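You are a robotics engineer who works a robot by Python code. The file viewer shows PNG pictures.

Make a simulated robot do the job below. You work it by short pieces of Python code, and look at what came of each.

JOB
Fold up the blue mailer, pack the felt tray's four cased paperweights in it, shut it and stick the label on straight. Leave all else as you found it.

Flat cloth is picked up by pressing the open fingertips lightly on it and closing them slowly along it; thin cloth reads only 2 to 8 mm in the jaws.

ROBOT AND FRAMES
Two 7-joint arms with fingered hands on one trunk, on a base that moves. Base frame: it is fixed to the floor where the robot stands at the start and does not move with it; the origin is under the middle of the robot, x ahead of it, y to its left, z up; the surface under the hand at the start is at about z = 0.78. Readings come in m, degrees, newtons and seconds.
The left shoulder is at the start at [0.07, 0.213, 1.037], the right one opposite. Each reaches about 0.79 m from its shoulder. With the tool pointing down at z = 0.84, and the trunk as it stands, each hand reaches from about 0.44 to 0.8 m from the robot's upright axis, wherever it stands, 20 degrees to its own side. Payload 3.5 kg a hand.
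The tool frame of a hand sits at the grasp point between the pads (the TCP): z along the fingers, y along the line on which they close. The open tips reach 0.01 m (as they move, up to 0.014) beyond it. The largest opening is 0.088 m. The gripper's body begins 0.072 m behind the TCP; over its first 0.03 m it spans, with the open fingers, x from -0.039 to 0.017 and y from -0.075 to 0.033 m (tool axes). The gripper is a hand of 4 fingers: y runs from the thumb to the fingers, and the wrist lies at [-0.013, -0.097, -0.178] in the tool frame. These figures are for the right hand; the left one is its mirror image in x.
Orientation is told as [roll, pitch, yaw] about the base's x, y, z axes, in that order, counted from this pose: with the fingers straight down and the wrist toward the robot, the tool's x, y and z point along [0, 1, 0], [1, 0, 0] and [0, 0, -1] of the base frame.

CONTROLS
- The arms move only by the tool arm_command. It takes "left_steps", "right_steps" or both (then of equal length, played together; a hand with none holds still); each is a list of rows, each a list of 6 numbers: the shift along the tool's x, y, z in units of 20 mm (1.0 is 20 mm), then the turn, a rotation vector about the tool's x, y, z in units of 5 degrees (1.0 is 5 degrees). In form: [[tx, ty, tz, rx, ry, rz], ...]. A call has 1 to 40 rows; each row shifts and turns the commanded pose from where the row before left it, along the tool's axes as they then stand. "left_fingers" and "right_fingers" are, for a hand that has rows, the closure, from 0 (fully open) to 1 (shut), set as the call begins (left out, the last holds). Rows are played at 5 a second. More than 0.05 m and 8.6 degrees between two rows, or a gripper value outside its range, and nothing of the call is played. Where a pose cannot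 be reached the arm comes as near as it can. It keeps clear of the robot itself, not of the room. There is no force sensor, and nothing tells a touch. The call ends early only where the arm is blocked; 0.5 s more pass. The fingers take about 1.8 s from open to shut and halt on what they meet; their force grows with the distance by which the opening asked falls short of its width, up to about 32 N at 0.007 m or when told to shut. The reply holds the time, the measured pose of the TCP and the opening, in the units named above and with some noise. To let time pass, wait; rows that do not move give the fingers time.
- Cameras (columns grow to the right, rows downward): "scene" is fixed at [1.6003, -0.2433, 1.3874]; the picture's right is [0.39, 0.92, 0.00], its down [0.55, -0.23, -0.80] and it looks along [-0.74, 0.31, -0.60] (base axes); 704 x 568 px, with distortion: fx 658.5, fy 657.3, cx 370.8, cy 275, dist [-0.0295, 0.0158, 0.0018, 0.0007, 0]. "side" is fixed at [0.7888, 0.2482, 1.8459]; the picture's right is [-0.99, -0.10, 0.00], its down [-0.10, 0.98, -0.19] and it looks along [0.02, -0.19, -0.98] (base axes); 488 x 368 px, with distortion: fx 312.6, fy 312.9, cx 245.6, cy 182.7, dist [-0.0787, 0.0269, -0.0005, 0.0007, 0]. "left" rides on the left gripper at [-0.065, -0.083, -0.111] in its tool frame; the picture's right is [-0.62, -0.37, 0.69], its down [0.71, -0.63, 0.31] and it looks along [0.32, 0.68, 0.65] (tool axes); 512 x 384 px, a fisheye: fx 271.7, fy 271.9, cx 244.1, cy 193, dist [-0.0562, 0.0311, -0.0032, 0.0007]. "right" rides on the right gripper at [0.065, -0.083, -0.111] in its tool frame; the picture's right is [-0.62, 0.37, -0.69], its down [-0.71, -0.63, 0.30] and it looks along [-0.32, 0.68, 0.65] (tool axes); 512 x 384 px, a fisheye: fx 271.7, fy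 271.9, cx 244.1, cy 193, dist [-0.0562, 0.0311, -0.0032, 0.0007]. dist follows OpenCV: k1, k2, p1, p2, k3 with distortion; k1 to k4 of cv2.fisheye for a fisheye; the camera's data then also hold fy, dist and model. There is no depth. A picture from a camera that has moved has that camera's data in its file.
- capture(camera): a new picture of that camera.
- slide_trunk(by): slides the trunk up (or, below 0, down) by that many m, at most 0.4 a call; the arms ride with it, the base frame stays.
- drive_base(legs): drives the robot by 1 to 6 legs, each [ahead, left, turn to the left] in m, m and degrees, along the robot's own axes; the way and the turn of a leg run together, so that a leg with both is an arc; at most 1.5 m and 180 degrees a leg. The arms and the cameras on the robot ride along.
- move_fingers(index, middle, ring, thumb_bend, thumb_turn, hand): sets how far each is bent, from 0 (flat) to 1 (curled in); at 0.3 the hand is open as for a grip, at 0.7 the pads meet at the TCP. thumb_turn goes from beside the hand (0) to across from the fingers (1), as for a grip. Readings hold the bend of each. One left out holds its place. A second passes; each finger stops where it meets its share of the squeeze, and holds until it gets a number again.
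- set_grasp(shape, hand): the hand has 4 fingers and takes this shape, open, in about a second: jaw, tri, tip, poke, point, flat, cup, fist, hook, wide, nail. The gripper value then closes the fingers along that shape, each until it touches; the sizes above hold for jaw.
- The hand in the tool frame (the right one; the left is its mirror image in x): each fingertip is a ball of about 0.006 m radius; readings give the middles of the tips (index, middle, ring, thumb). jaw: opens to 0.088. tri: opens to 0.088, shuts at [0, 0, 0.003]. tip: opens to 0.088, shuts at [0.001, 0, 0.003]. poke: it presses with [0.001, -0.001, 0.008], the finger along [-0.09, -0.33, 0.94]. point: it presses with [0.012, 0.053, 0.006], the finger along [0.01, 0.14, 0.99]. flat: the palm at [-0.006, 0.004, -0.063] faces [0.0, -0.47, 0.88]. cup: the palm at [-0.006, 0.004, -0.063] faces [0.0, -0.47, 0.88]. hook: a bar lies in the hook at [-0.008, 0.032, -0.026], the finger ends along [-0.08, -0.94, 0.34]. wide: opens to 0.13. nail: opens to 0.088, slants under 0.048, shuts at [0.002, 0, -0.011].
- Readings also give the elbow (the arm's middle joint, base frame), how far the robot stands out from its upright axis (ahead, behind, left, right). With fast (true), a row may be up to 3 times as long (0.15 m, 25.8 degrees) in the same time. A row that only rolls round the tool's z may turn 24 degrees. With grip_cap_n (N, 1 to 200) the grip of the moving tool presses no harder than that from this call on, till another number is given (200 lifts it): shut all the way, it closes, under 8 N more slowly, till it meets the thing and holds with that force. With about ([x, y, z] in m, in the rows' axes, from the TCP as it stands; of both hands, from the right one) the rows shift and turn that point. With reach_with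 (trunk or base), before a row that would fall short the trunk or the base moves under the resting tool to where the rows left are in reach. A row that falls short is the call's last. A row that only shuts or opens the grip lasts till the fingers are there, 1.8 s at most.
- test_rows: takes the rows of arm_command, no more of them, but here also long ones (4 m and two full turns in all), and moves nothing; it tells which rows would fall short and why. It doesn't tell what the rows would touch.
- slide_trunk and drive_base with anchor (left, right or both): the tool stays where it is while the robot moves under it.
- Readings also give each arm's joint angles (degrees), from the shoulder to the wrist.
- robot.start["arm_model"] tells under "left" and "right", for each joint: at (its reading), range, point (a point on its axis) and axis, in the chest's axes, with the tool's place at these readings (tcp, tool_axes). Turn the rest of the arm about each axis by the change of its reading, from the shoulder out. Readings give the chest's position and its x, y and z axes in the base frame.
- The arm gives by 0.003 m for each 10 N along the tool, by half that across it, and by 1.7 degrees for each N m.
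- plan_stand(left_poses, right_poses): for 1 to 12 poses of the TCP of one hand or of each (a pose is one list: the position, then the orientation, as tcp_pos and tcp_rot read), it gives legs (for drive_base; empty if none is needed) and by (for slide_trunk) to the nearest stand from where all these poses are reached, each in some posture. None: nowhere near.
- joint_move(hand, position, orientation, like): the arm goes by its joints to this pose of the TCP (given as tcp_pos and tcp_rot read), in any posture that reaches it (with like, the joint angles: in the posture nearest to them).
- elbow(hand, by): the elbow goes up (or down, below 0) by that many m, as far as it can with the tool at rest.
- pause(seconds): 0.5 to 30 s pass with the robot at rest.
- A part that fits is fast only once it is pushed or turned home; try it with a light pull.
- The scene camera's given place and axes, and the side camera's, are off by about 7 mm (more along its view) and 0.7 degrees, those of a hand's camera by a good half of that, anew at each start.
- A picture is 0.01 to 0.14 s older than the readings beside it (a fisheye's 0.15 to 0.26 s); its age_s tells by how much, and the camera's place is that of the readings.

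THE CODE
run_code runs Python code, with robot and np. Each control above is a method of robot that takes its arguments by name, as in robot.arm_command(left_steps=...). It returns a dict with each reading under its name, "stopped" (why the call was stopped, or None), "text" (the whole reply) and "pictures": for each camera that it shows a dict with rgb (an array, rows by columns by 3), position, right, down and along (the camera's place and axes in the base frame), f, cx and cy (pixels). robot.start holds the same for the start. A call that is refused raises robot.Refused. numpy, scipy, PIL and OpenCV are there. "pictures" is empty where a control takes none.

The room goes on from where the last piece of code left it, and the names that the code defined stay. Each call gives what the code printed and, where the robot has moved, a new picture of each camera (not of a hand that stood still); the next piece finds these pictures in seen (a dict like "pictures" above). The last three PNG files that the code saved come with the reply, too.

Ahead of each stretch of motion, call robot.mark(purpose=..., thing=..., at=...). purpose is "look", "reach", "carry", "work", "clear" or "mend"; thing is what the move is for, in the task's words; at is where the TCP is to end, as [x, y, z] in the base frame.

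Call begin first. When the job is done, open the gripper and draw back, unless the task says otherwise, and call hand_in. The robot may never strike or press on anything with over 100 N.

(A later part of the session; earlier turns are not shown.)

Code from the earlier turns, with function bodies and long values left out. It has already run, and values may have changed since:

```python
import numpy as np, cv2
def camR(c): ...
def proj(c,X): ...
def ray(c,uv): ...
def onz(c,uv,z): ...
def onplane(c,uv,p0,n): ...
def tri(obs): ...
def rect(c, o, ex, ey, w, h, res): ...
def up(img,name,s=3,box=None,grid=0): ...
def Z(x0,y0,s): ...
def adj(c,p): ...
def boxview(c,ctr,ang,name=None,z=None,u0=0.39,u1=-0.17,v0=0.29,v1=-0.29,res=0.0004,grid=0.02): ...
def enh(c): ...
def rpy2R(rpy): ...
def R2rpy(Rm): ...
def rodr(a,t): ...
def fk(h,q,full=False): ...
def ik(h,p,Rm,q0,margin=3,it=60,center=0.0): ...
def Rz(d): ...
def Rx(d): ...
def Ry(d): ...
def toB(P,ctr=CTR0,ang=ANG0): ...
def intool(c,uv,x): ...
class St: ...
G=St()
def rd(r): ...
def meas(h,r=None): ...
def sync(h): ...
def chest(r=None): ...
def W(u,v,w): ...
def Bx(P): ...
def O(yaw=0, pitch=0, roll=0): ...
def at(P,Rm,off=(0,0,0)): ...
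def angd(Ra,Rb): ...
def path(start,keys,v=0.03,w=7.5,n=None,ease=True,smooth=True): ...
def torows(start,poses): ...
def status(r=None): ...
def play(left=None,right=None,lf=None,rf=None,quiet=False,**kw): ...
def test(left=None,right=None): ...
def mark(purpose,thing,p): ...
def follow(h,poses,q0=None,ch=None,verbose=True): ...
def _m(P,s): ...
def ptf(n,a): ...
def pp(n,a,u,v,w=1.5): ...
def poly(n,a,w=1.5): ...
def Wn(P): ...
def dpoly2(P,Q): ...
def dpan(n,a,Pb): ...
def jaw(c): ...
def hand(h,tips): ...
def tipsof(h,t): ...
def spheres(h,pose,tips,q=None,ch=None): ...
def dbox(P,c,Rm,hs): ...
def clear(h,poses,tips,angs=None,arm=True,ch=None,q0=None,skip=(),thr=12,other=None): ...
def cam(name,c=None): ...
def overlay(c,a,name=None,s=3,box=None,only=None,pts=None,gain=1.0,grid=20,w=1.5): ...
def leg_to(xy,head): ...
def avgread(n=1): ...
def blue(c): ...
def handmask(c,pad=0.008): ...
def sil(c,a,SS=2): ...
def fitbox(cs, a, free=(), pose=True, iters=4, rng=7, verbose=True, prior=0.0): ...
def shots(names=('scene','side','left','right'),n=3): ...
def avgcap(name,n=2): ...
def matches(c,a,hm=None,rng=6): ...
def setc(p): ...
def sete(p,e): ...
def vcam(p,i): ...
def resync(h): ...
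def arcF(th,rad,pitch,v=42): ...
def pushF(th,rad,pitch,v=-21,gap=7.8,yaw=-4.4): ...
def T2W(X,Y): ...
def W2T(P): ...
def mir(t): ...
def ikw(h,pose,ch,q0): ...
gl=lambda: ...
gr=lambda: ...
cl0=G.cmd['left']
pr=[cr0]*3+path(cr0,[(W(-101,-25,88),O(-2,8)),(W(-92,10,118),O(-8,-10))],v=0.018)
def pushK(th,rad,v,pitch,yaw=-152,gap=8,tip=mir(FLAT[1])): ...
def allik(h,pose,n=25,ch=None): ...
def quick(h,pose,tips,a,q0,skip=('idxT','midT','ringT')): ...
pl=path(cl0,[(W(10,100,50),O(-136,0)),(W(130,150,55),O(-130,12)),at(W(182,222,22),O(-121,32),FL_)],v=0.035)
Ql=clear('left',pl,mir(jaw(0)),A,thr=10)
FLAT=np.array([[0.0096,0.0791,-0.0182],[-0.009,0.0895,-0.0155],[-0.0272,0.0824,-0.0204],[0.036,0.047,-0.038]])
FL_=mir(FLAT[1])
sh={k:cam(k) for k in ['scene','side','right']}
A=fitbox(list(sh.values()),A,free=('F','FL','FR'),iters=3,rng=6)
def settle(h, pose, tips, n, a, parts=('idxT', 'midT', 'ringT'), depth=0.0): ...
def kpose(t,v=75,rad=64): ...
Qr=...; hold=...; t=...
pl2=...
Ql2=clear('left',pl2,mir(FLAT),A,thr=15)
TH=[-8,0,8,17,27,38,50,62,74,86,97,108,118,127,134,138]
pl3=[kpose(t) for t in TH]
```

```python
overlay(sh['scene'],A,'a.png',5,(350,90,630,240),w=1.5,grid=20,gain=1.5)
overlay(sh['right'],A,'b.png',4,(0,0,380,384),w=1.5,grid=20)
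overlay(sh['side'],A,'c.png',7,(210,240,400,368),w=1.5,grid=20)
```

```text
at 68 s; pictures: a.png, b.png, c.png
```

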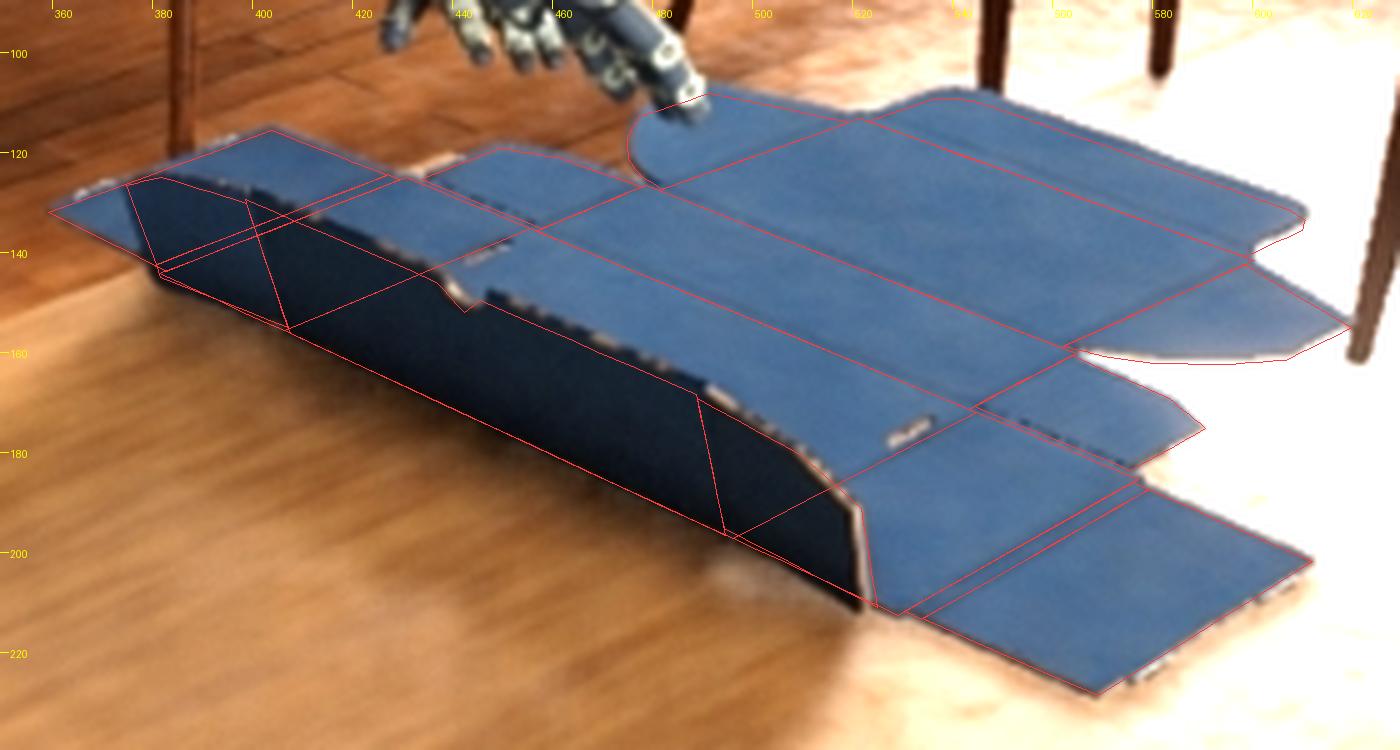

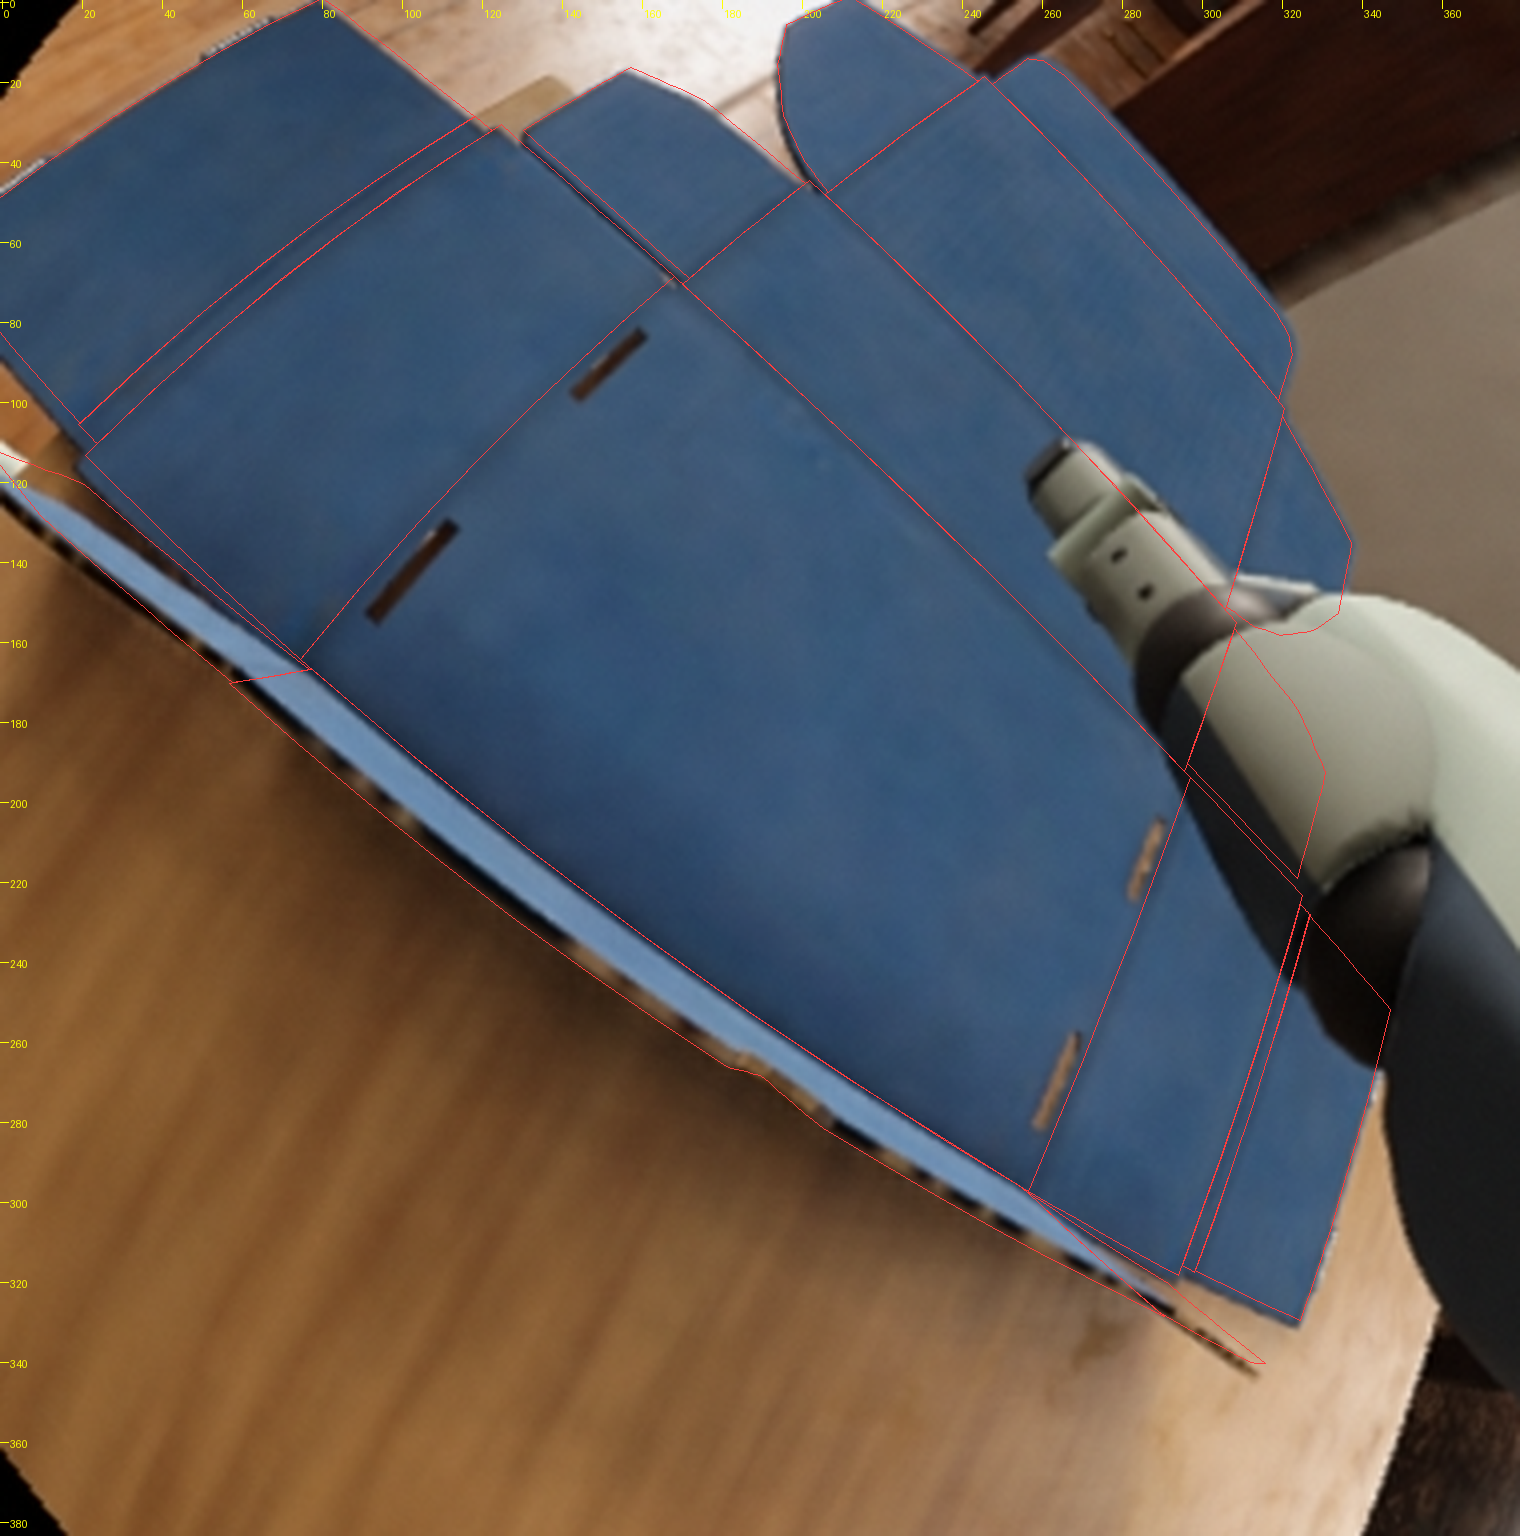

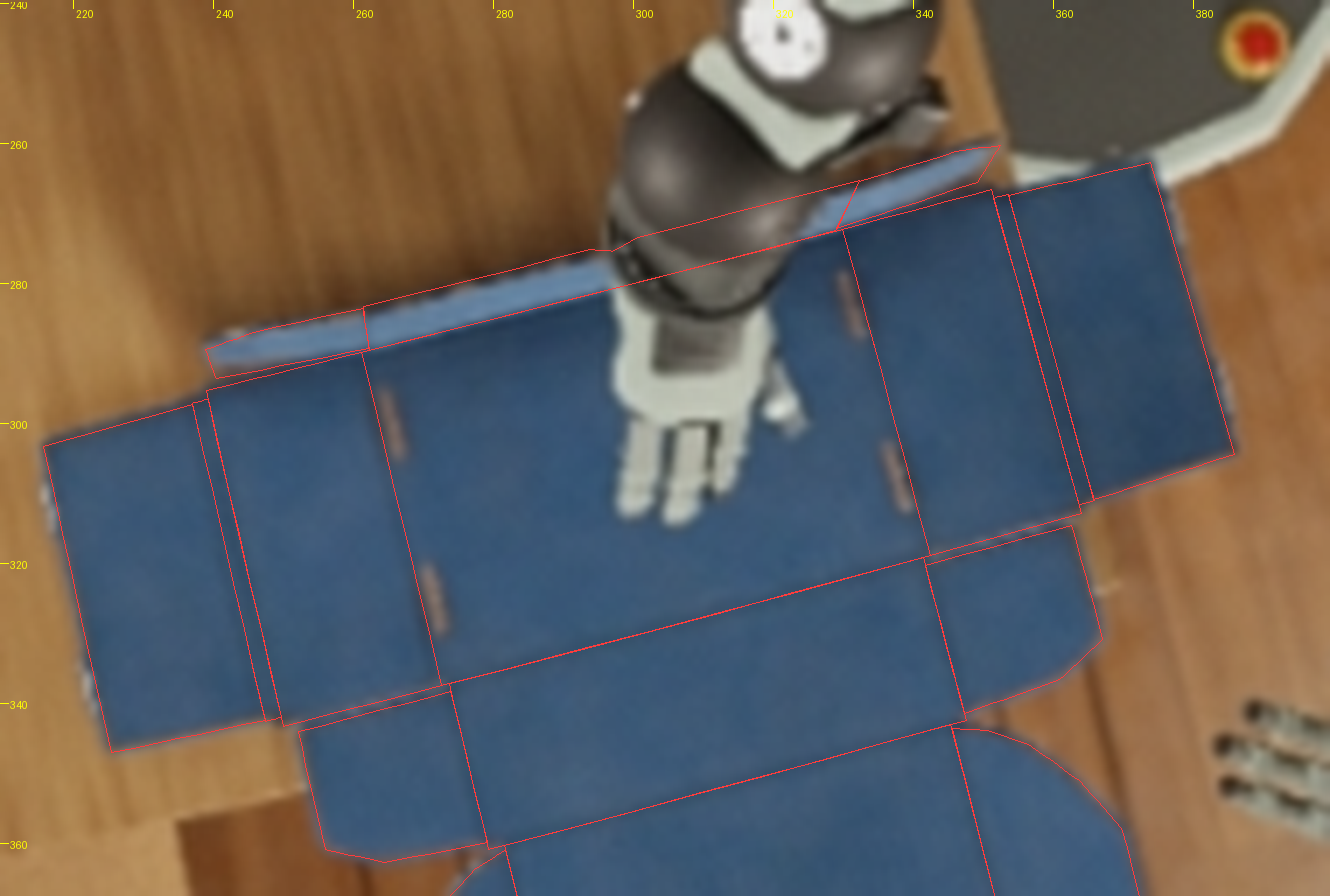

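```python
A={'F':70,'FL':-6,'FR':-6,'K':0,'T':-2}
r=rd(robot.move_fingers(index=0.07,middle=0.01,ring=0.07,hand='right')); print(r['right_fingertips'])
Rh=O(-6,-13)
pr=path(G.cmd['right'],[at(W(4,44,50),Rh,FLAT[1]),at(W(3,52,16),Rh,FLAT[1]),at(W(2,52,2),Rh,FLAT[1])],v=0.02,n=len(pl2))
clear('right',pr,FLAT,A,thr=10)
mark('reach','blue mailer back wall',pl2[-1])
r=play(pl2,pr); print(r['right_fingertips'])
```

```text
[[0.0092, 0.0769, -0.0151], [-0.0093, 0.0888, -0.0148], [-0.0264, 0.0763, -0.0146], [0.0335, 0.0483, -0.04]]
right clear: B/midT -7@7, table/midT -4@7, B/idxT -2@7, B/ringT -1@7, B/mid -1@7, table/idxT 1@7, table/ringT 2@7, table/mid 2@7, B/idx 4@7, F/thb 5@7, B/ring 5@7, table/idx 7@7, table/ring 8@7
   q end [117.   1.  56.  98.  30. -13. -63.] min margin [ 38.  23.  91.  46.  54.  85. 109.]
left B [166.4 138.6 -87.3] err mm [-0.9  2.3  0.9] deg 0.2 flat gap 0.0002 bend [0.0, 0.0, 0.0, 0.7, 0.0] q [154.1, 93.0, -35.1, 103.8, -34.2, -25.2, -115.3]
    tips B [[131.6, 98.0, -22.3], [144.1, 81.4, -20.7], [163.4, 79.9, -22.2], [129.7, 143.7, -27.4]]
right B [-84.4  71.6  10.4] err mm [2.8 1.1 3.4] deg 0.9 fingers gap 0.0304 bend [0.05, 0.01, 0.07, 0.7, 0.0] q [124.4, -4.6, 44.4, 99.8, 14.8, -13.7, -55.4]
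    tips B [[-5.5, 72.1, 9.0], [3.6, 52.9, 7.0], [-10.1, 36.8, 8.7], [-25.5, 98.8, 39.4]]
t 71.4 stopped None chest [0.1952, 0.0604, 1.0391]
[[0.0092, 0.0769, -0.0151], [-0.0089, 0.0883, -0.0155], [-0.0264, 0.0763, -0.0146], [0.0335, 0.0483, -0.04]]
at 71 s; pictures: scene, right, left, side
```

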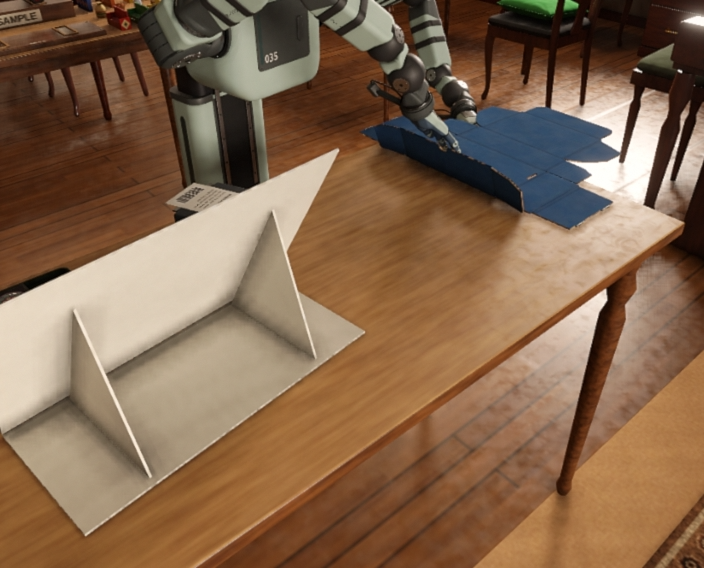

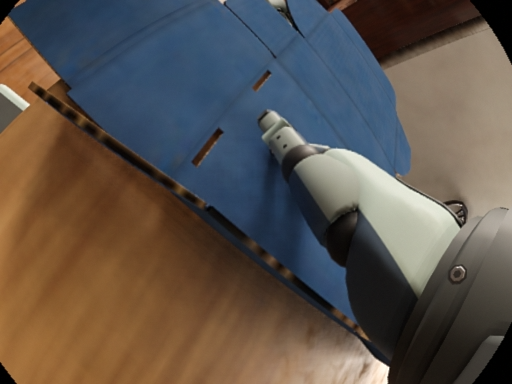

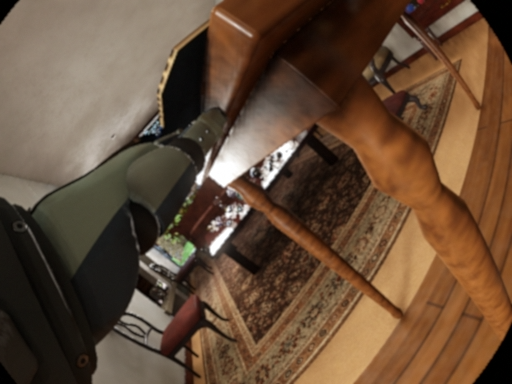

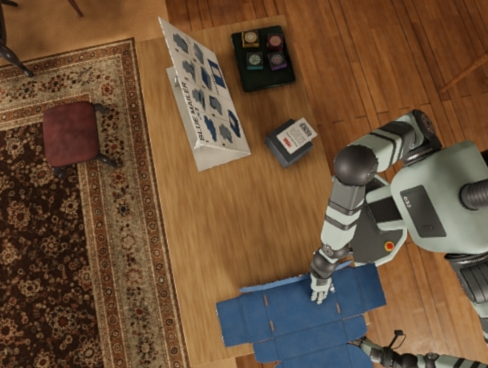

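```python
resync('left')
pr=[(G.cmd['right'][0]-[0,0,0.002],Rh),(G.cmd['right'][0]-[0,0,0.004],Rh)]
TH=[-8,0,7,15,24,34,45,56,67,77,86]
pl3=[kpose(t) for t in TH]
pl3=[pl3[0]]+pl3
mark('work','blue mailer back wall',pl3[-1])
r=play(pl3,pr); print(r['left_fingertips'])
sh=shots(('scene','side','right'),1)
A=fitbox([sh['scene'],sh['side']],dict(A,K=80,T=0),free=('K','T'),iters=4,rng=10)
overlay(sh['scene'],A,'a.png',5,(350,0,630,240),w=1.5,grid=20,gain=1.3)
overlay(sh['side'],A,'c.png',7,(210,240,400,368),w=1.5,grid=20)
```

```text
left B [160.2 126.3  34.8] err mm [ 2.  -1.  -0.4] deg 0.4 flat gap 0.0805 bend [0.02, 0.0, 0.0, 0.7, 0.0] q [152.5, 43.6, -28.8, 111.2, -30.0, -36.0, -96.6]
    tips B [[90.4, 94.0, 67.3], [90.8, 74.0, 65.7], [108.4, 63.5, 67.5], [107.9, 134.4, 80.5]]
right B [-83.9  70.5   8.9] err mm [3.3 0.1 5.9] deg 2.1 fingers gap 0.0309 bend [0.05, 0.0, 0.01, 0.7, 0.0] q [124.3, -3.8, 44.4, 100.5, 14.1, -12.5, -55.7]
    tips B [[-5.0, 71.2, 9.2], [3.5, 52.0, 6.1], [-5.4, 35.1, 10.5], [-25.6, 98.0, 38.9]]
t 74.3 stopped None chest [0.1958, 0.0602, 1.0382]
[[-0.0087, 0.0806, -0.0203], [0.0085, 0.0903, -0.0171], [0.0267, 0.0811, -0.0203], [-0.034, 0.047, -0.039]]
fit: shift from start [-43.5 239.1] ang 109.67 {'K': 81.0, 'T': -0.8} n 399 med 0.51 {'K': 0, 'T': 1}
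at 74 s; pictures: scene, left, side, a.png, c.png
```

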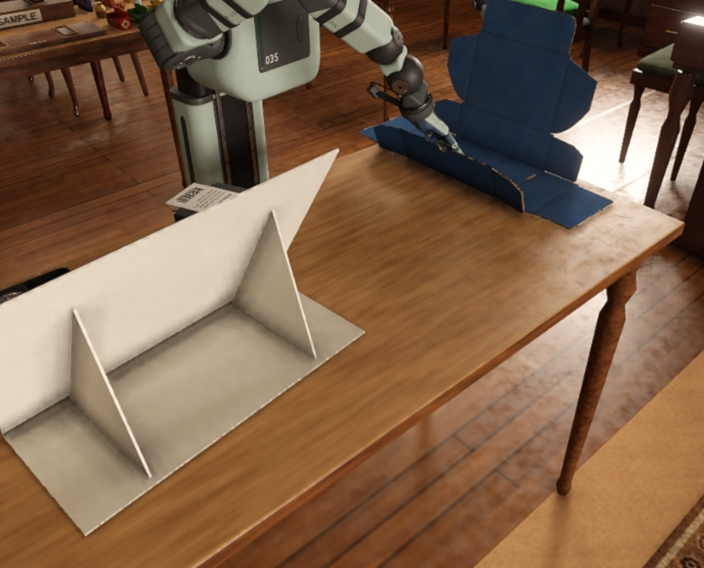

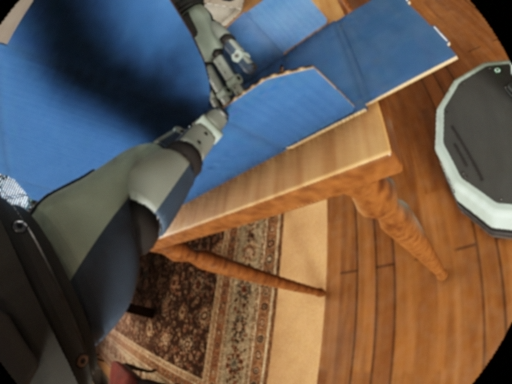

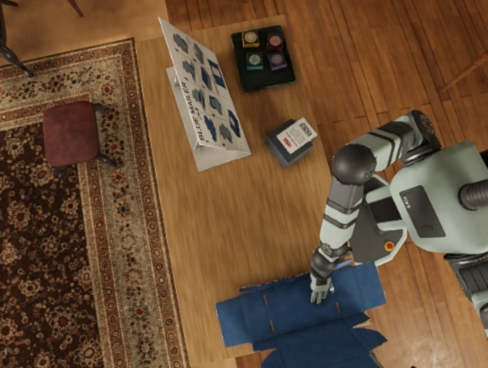

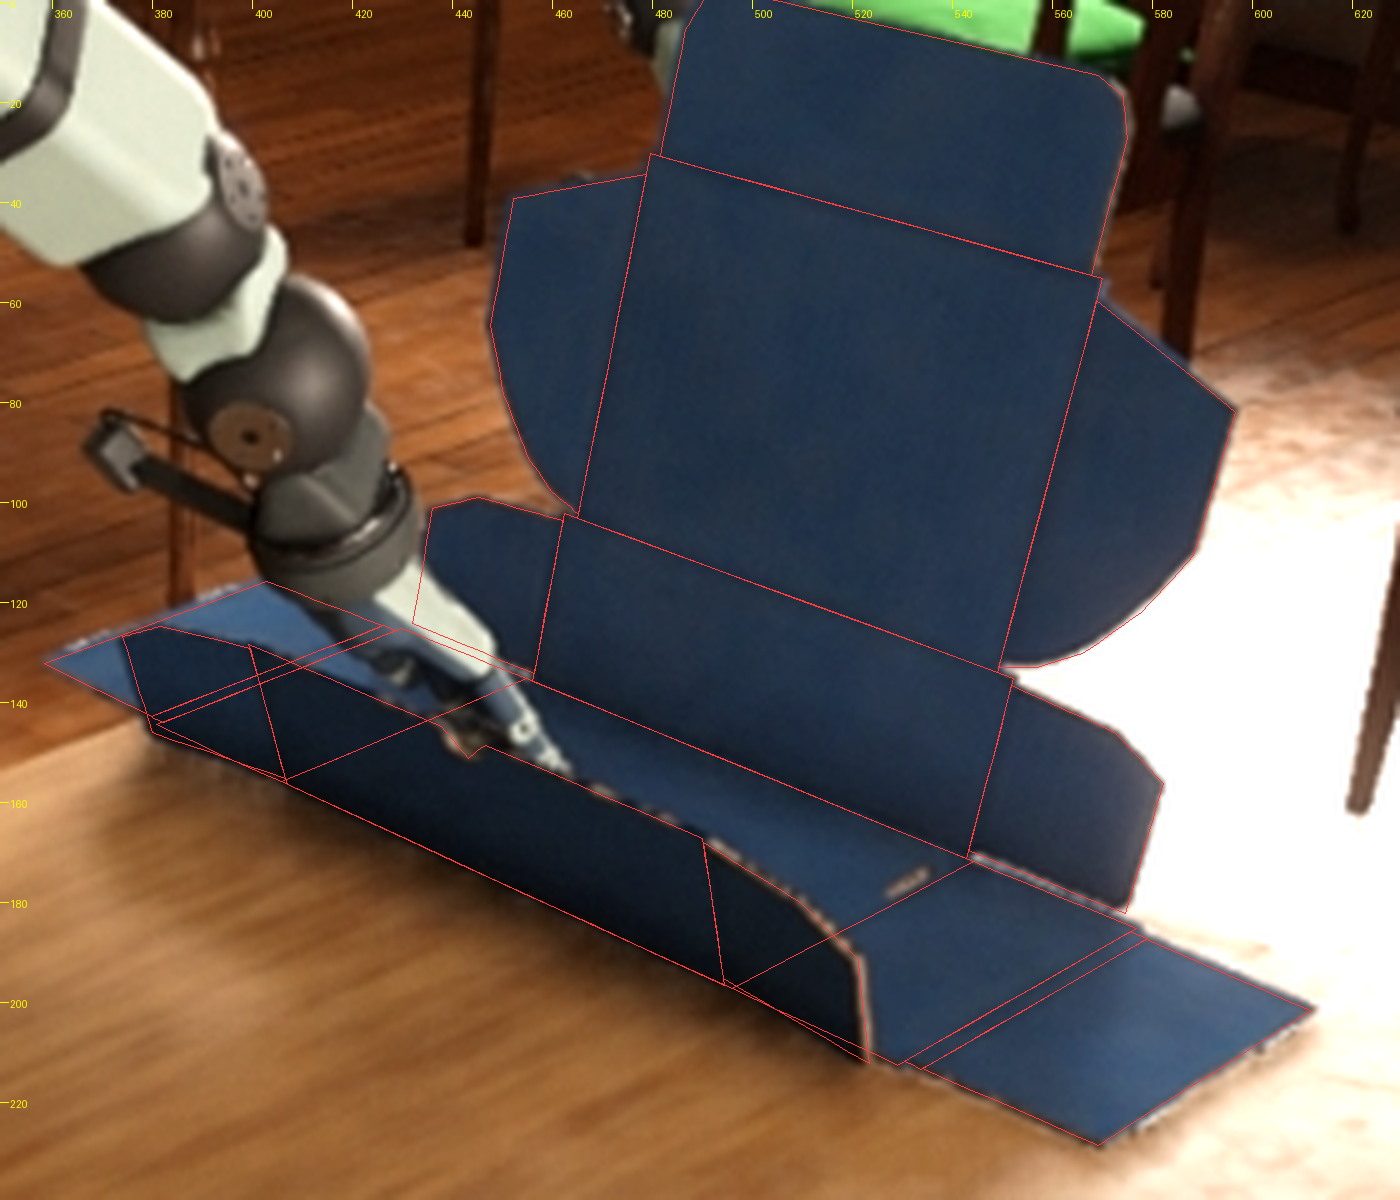

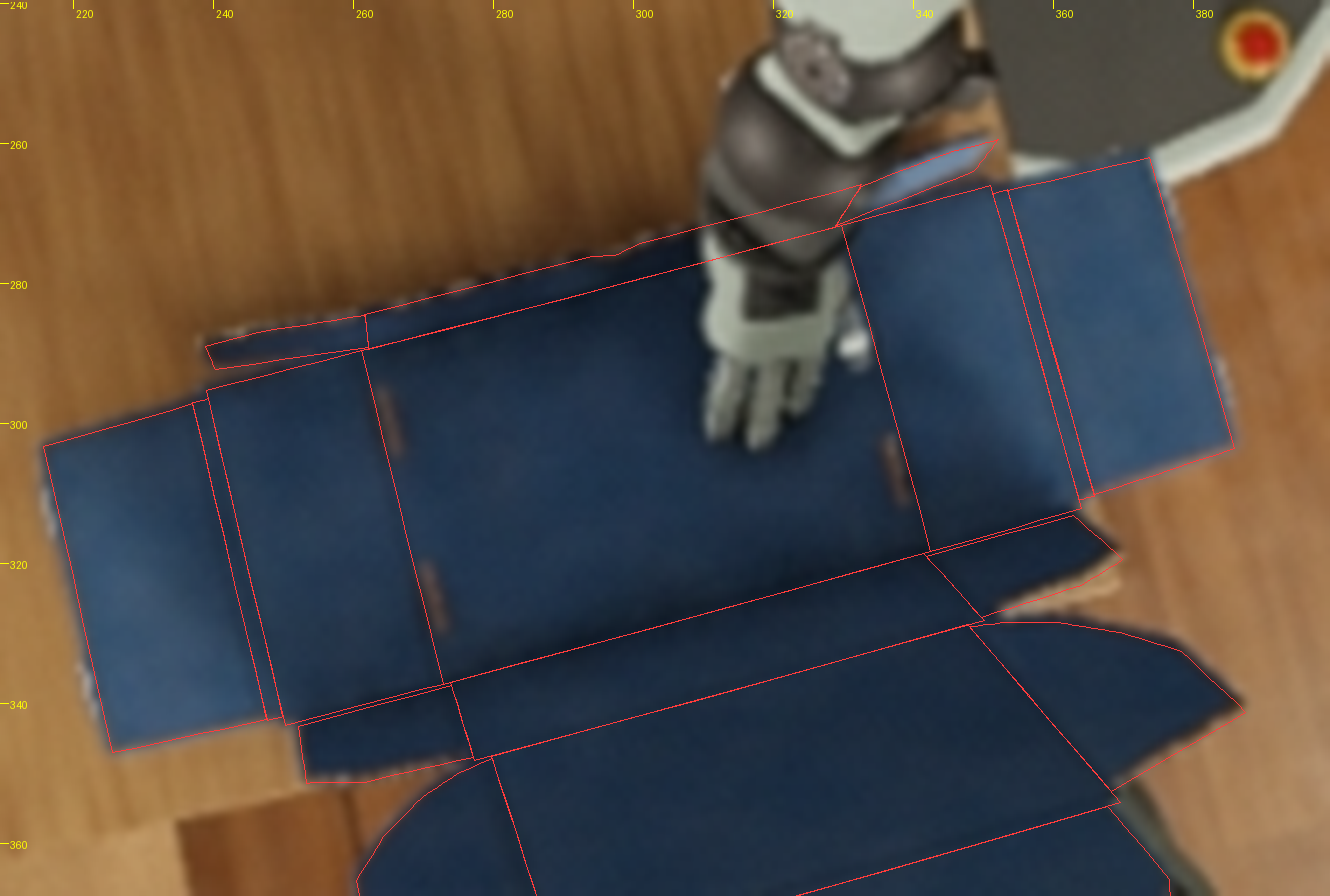

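```python
TH=[97,108,118,127,134,139,142]
pl4=[kpose(t,rad=63) for t in TH]
mark('work','blue mailer back wall',pl4[-1])
r=play(pl4); print(r['left_fingertips'])
sh=shots(('scene','side'),1)
A=fitbox([sh['scene'],sh['side']],dict(A,K=135,T=-5,U=-3,KL=-8,KR=-8),free=('K','T','KL','KR'),iters=4,rng=10)
overlay(sh['scene'],A,'a.png',5,(350,0,630,240),w=1.5,grid=20,gain=1.3)
overlay(sh['side'],A,'c.png',7,(210,230,400,368),w=1.5,grid=20)
```

```text
left B [110.1 120.1  27.3] err mm [ 1.4 -0.7 -0.3] deg 0.7 flat gap 0.0 bend [0.0, 0.01, 0.0, 0.7, 0.0] q [148.5, 34.6, -20.2, 117.1, -25.3, -29.9, -96.5]
    tips B [[31.9, 96.0, 53.0], [36.0, 73.8, 48.6], [49.0, 61.9, 51.4], [54.9, 131.7, 68.5]]
right B [-84.2  71.1   6.8] err mm [1.6 0.7 3.8] deg 1.7 fingers gap 0.0308 bend [0.03, 0.0, 0.01, 0.7, 0.0] q [124.3, -4.0, 44.4, 100.3, 14.3, -12.8, -55.6]
    tips B [[-4.7, 71.4, 6.7], [5.8, 51.8, 5.7], [-5.9, 34.8, 8.2], [-25.5, 98.1, 36.5]]
t 76.2 stopped None chest [0.1954, 0.0597, 1.0379]
[[-0.0115, 0.0822, -0.0219], [0.0104, 0.0877, -0.0172], [0.0267, 0.0811, -0.0203], [-0.034, 0.047, -0.039]]
fit: shift from start [-43.4 238.2] ang 109.78 {'K': 136.3, 'T': -6.7, 'KL': -0.3, 'KR': -0.6} n 411 med 0.50 {'K': 25, 'T': 2, 'KL': 4, 'KR': 13}
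at 76 s; pictures: scene, left, side, a.png, c.png
```

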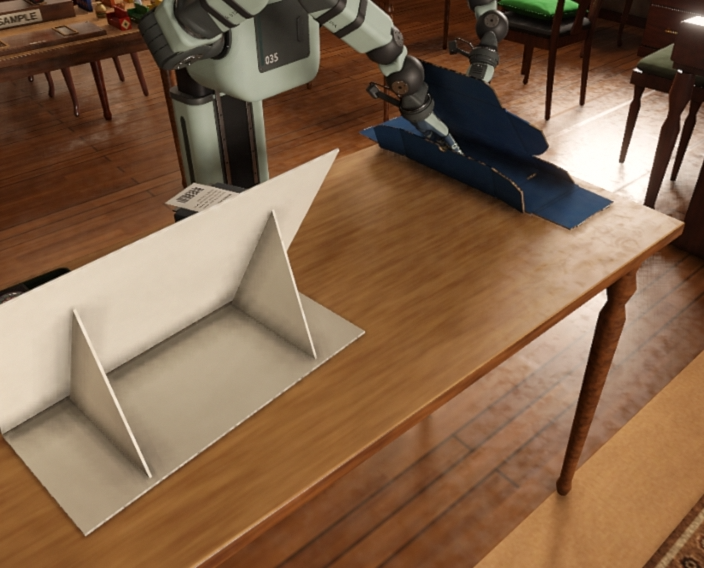

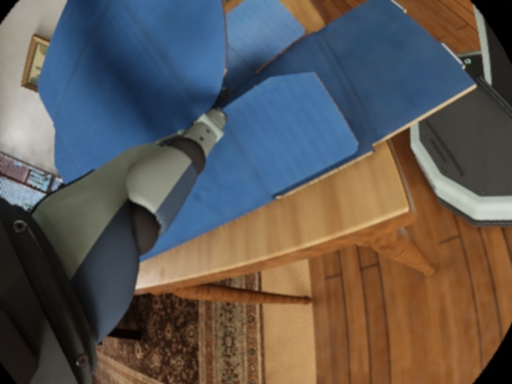

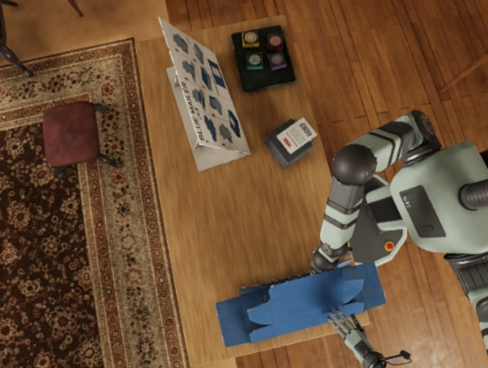

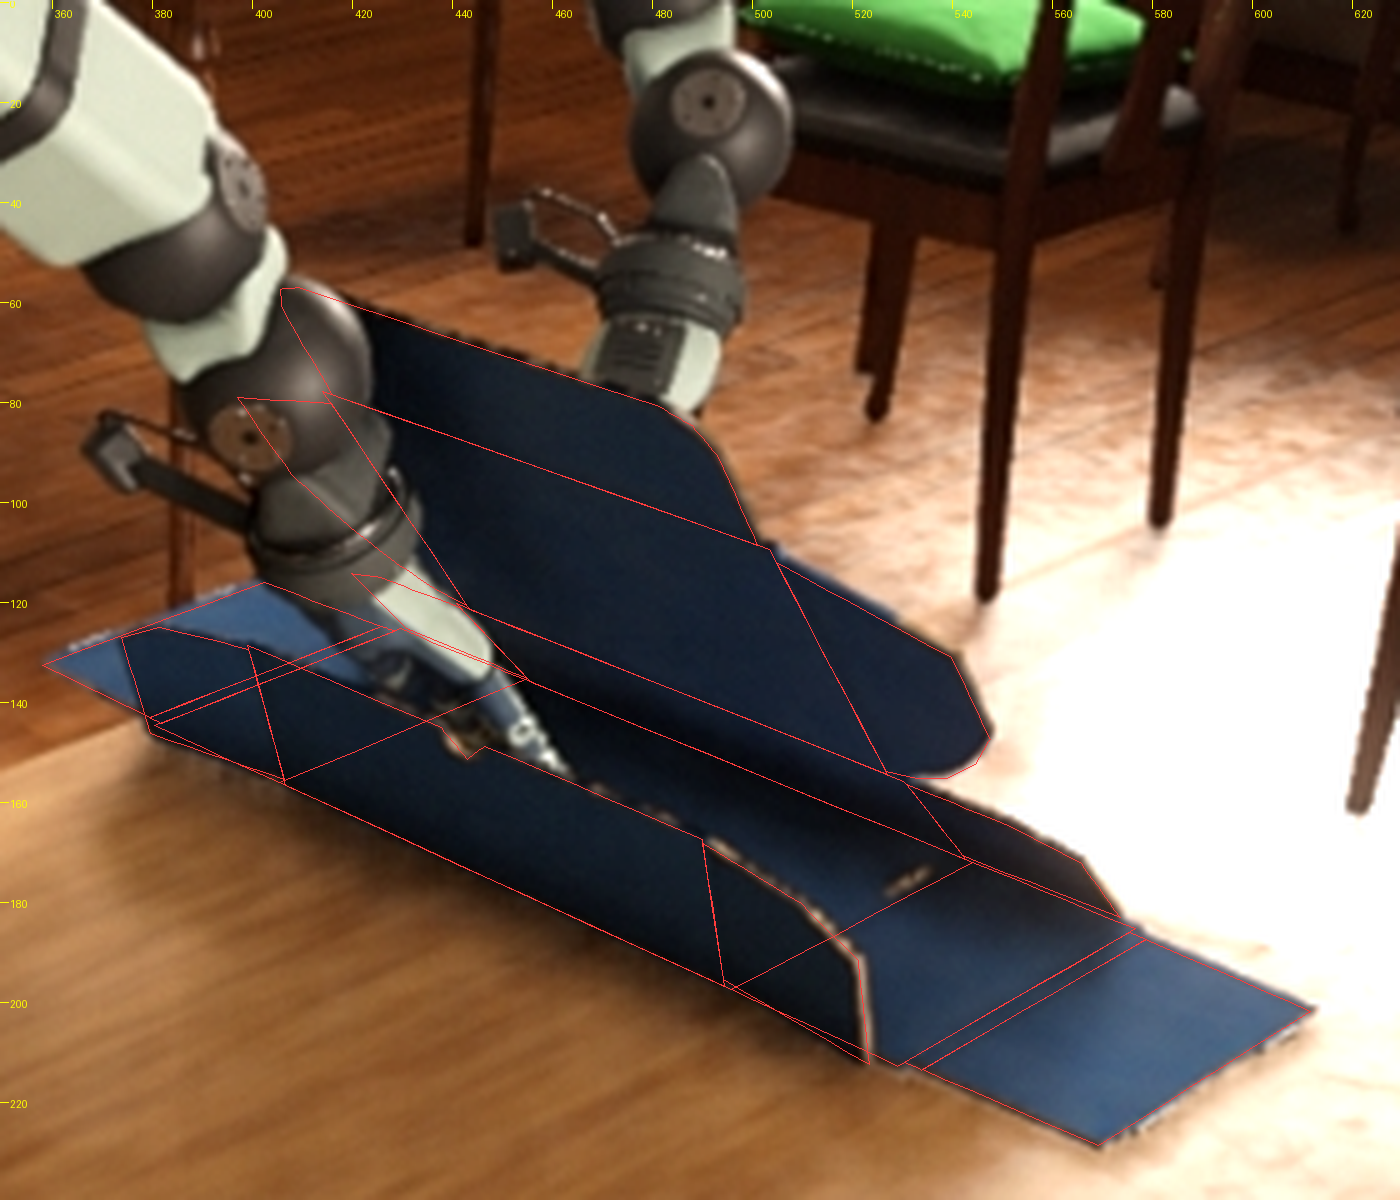

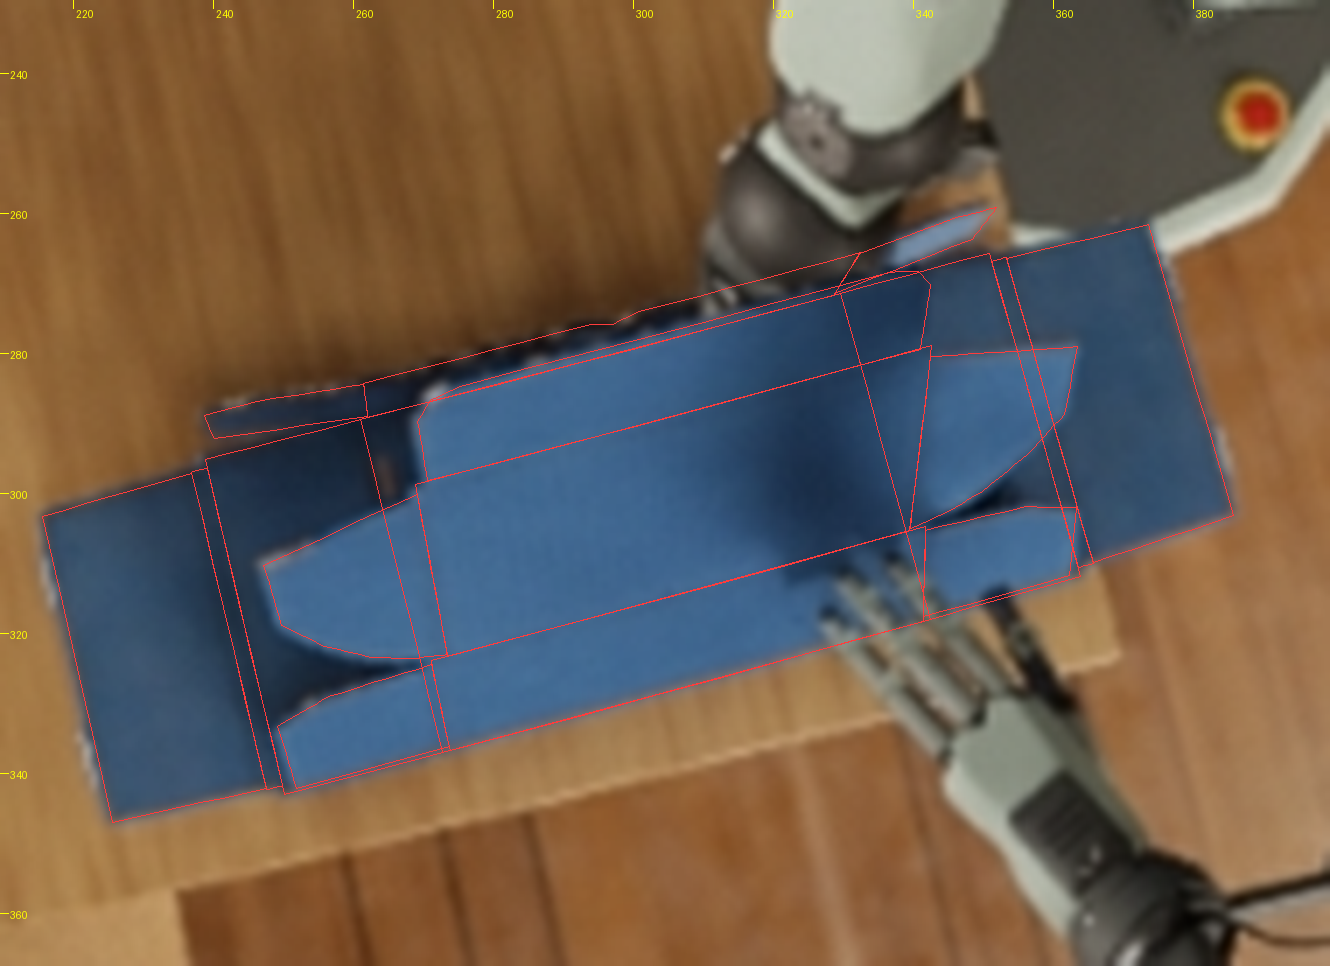

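```python
r=play([kpose(t,rad=63) for t in (145,148)]); print(r['left_fingertips'])
sh=shots(('scene','side'),1)
A=fitbox([sh['scene'],sh['side']],dict(A,K=141,T=-11,U=-5,KL=-5,KR=-5),free=('K','T','KL','KR'),iters=3,rng=8)
```

```text
left B [106.1 118.8  25.3] err mm [ 1.8 -1.9  2.7] deg 1.3 flat gap 0.0 bend [0.0, 0.0, 0.0, 0.7, 0.0] q [147.8, 34.8, -19.7, 117.8, -25.4, -28.2, -96.5]
    tips B [[28.1, 94.6, 51.7], [30.3, 72.5, 49.6], [45.4, 60.5, 50.2], [51.0, 130.5, 66.7]]
right B [-82.8  71.4   7. ] err mm [2.  0.7 4. ] deg 1.8 fingers gap 0.0305 bend [0.07, 0.0, 0.0, 0.7, 0.0] q [124.3, -3.9, 44.4, 100.3, 14.3, -12.8, -55.7]
    tips B [[-6.6, 70.2, 7.8], [7.1, 52.0, 6.0], [-4.6, 35.0, 8.6], [-24.1, 98.4, 36.8]]
t 77.1 stopped None chest [0.1953, 0.0611, 1.0367]
[[-0.0115, 0.0822, -0.0219], [0.0094, 0.0896, -0.0193], [0.0267, 0.0811, -0.0203], [-0.034, 0.047, -0.039]]
fit: shift from start [-43.2 237.3] ang 110.14 {'K': 138.0, 'T': -8.6, 'KL': -3.8, 'KR': -3.2} n 417 med 0.49 {'K': 24, 'T': 2, 'KL': 5, 'KR': 15}
at 77 s; pictures: scene, left, side
```

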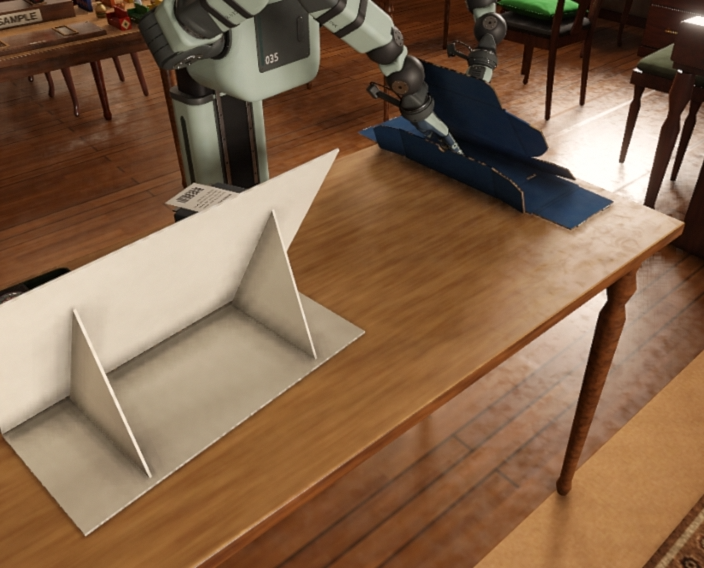

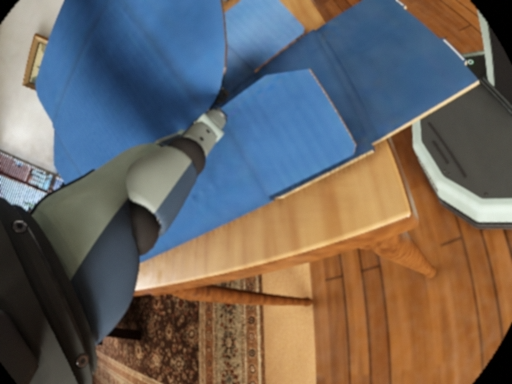

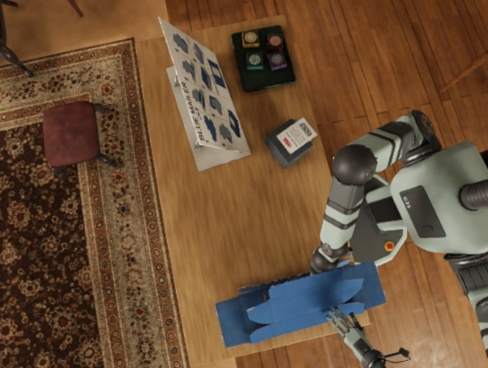

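```python
r=rd(robot.pause(seconds=6))
pl5=[kpose(t,rad=63) for t in (138,126,112,98,85,73,62,53)]
mark('clear','blue mailer back wall',pl5[-1])
r=play(pl5)
sh=shots(('scene','side'),1)
A=fitbox([sh['scene'],sh['side']],dict(A,K=68,T=-1,U=0,KL=0,KR=0),free=('K','T','KL','KR'),iters=4,rng=10)
overlay(sh['scene'],A,'a.png',5,(350,0,630,240),w=1.5,grid=20,gain=1.3)
```

```text
left B [176.6 133.8   0.3] err mm [ 1.1 -1.6 -0.5] deg 0.1 flat gap 0.0 bend [0.0, 0.0, 0.0, 0.7, 0.0] q [153.5, 57.4, -35.4, 111.5, -35.4, -29.5, -99.5]
    tips B [[118.4, 93.7, 46.0], [124.2, 74.3, 44.9], [143.6, 66.9, 46.5], [130.5, 137.5, 52.8]]
right B [-82.1  73.    6.7] err mm [1.4 1.4 3.7] deg 1.1 fingers gap 0.0307 bend [0.01, 0.02, 0.0, 0.7, 0.0] q [124.2, -4.4, 44.3, 99.9, 14.5, -13.4, -55.5]
    tips B [[-1.5, 71.5, 7.5], [4.4, 53.5, 9.3], [1.0, 36.0, 11.1], [-23.0, 99.6, 35.9]]
t 85.3 stopped None chest [0.1961, 0.0591, 1.0374]
fit: shift from start [-42.7 237.5] ang 110.11 {'K': 74.6, 'T': -0.1, 'KL': -3.1, 'KR': 0.2} n 395 med 0.50 {'K': 0, 'T': 1, 'KL': 19, 'KR': 17}
at 85 s; pictures: scene, left, side, a.png
```

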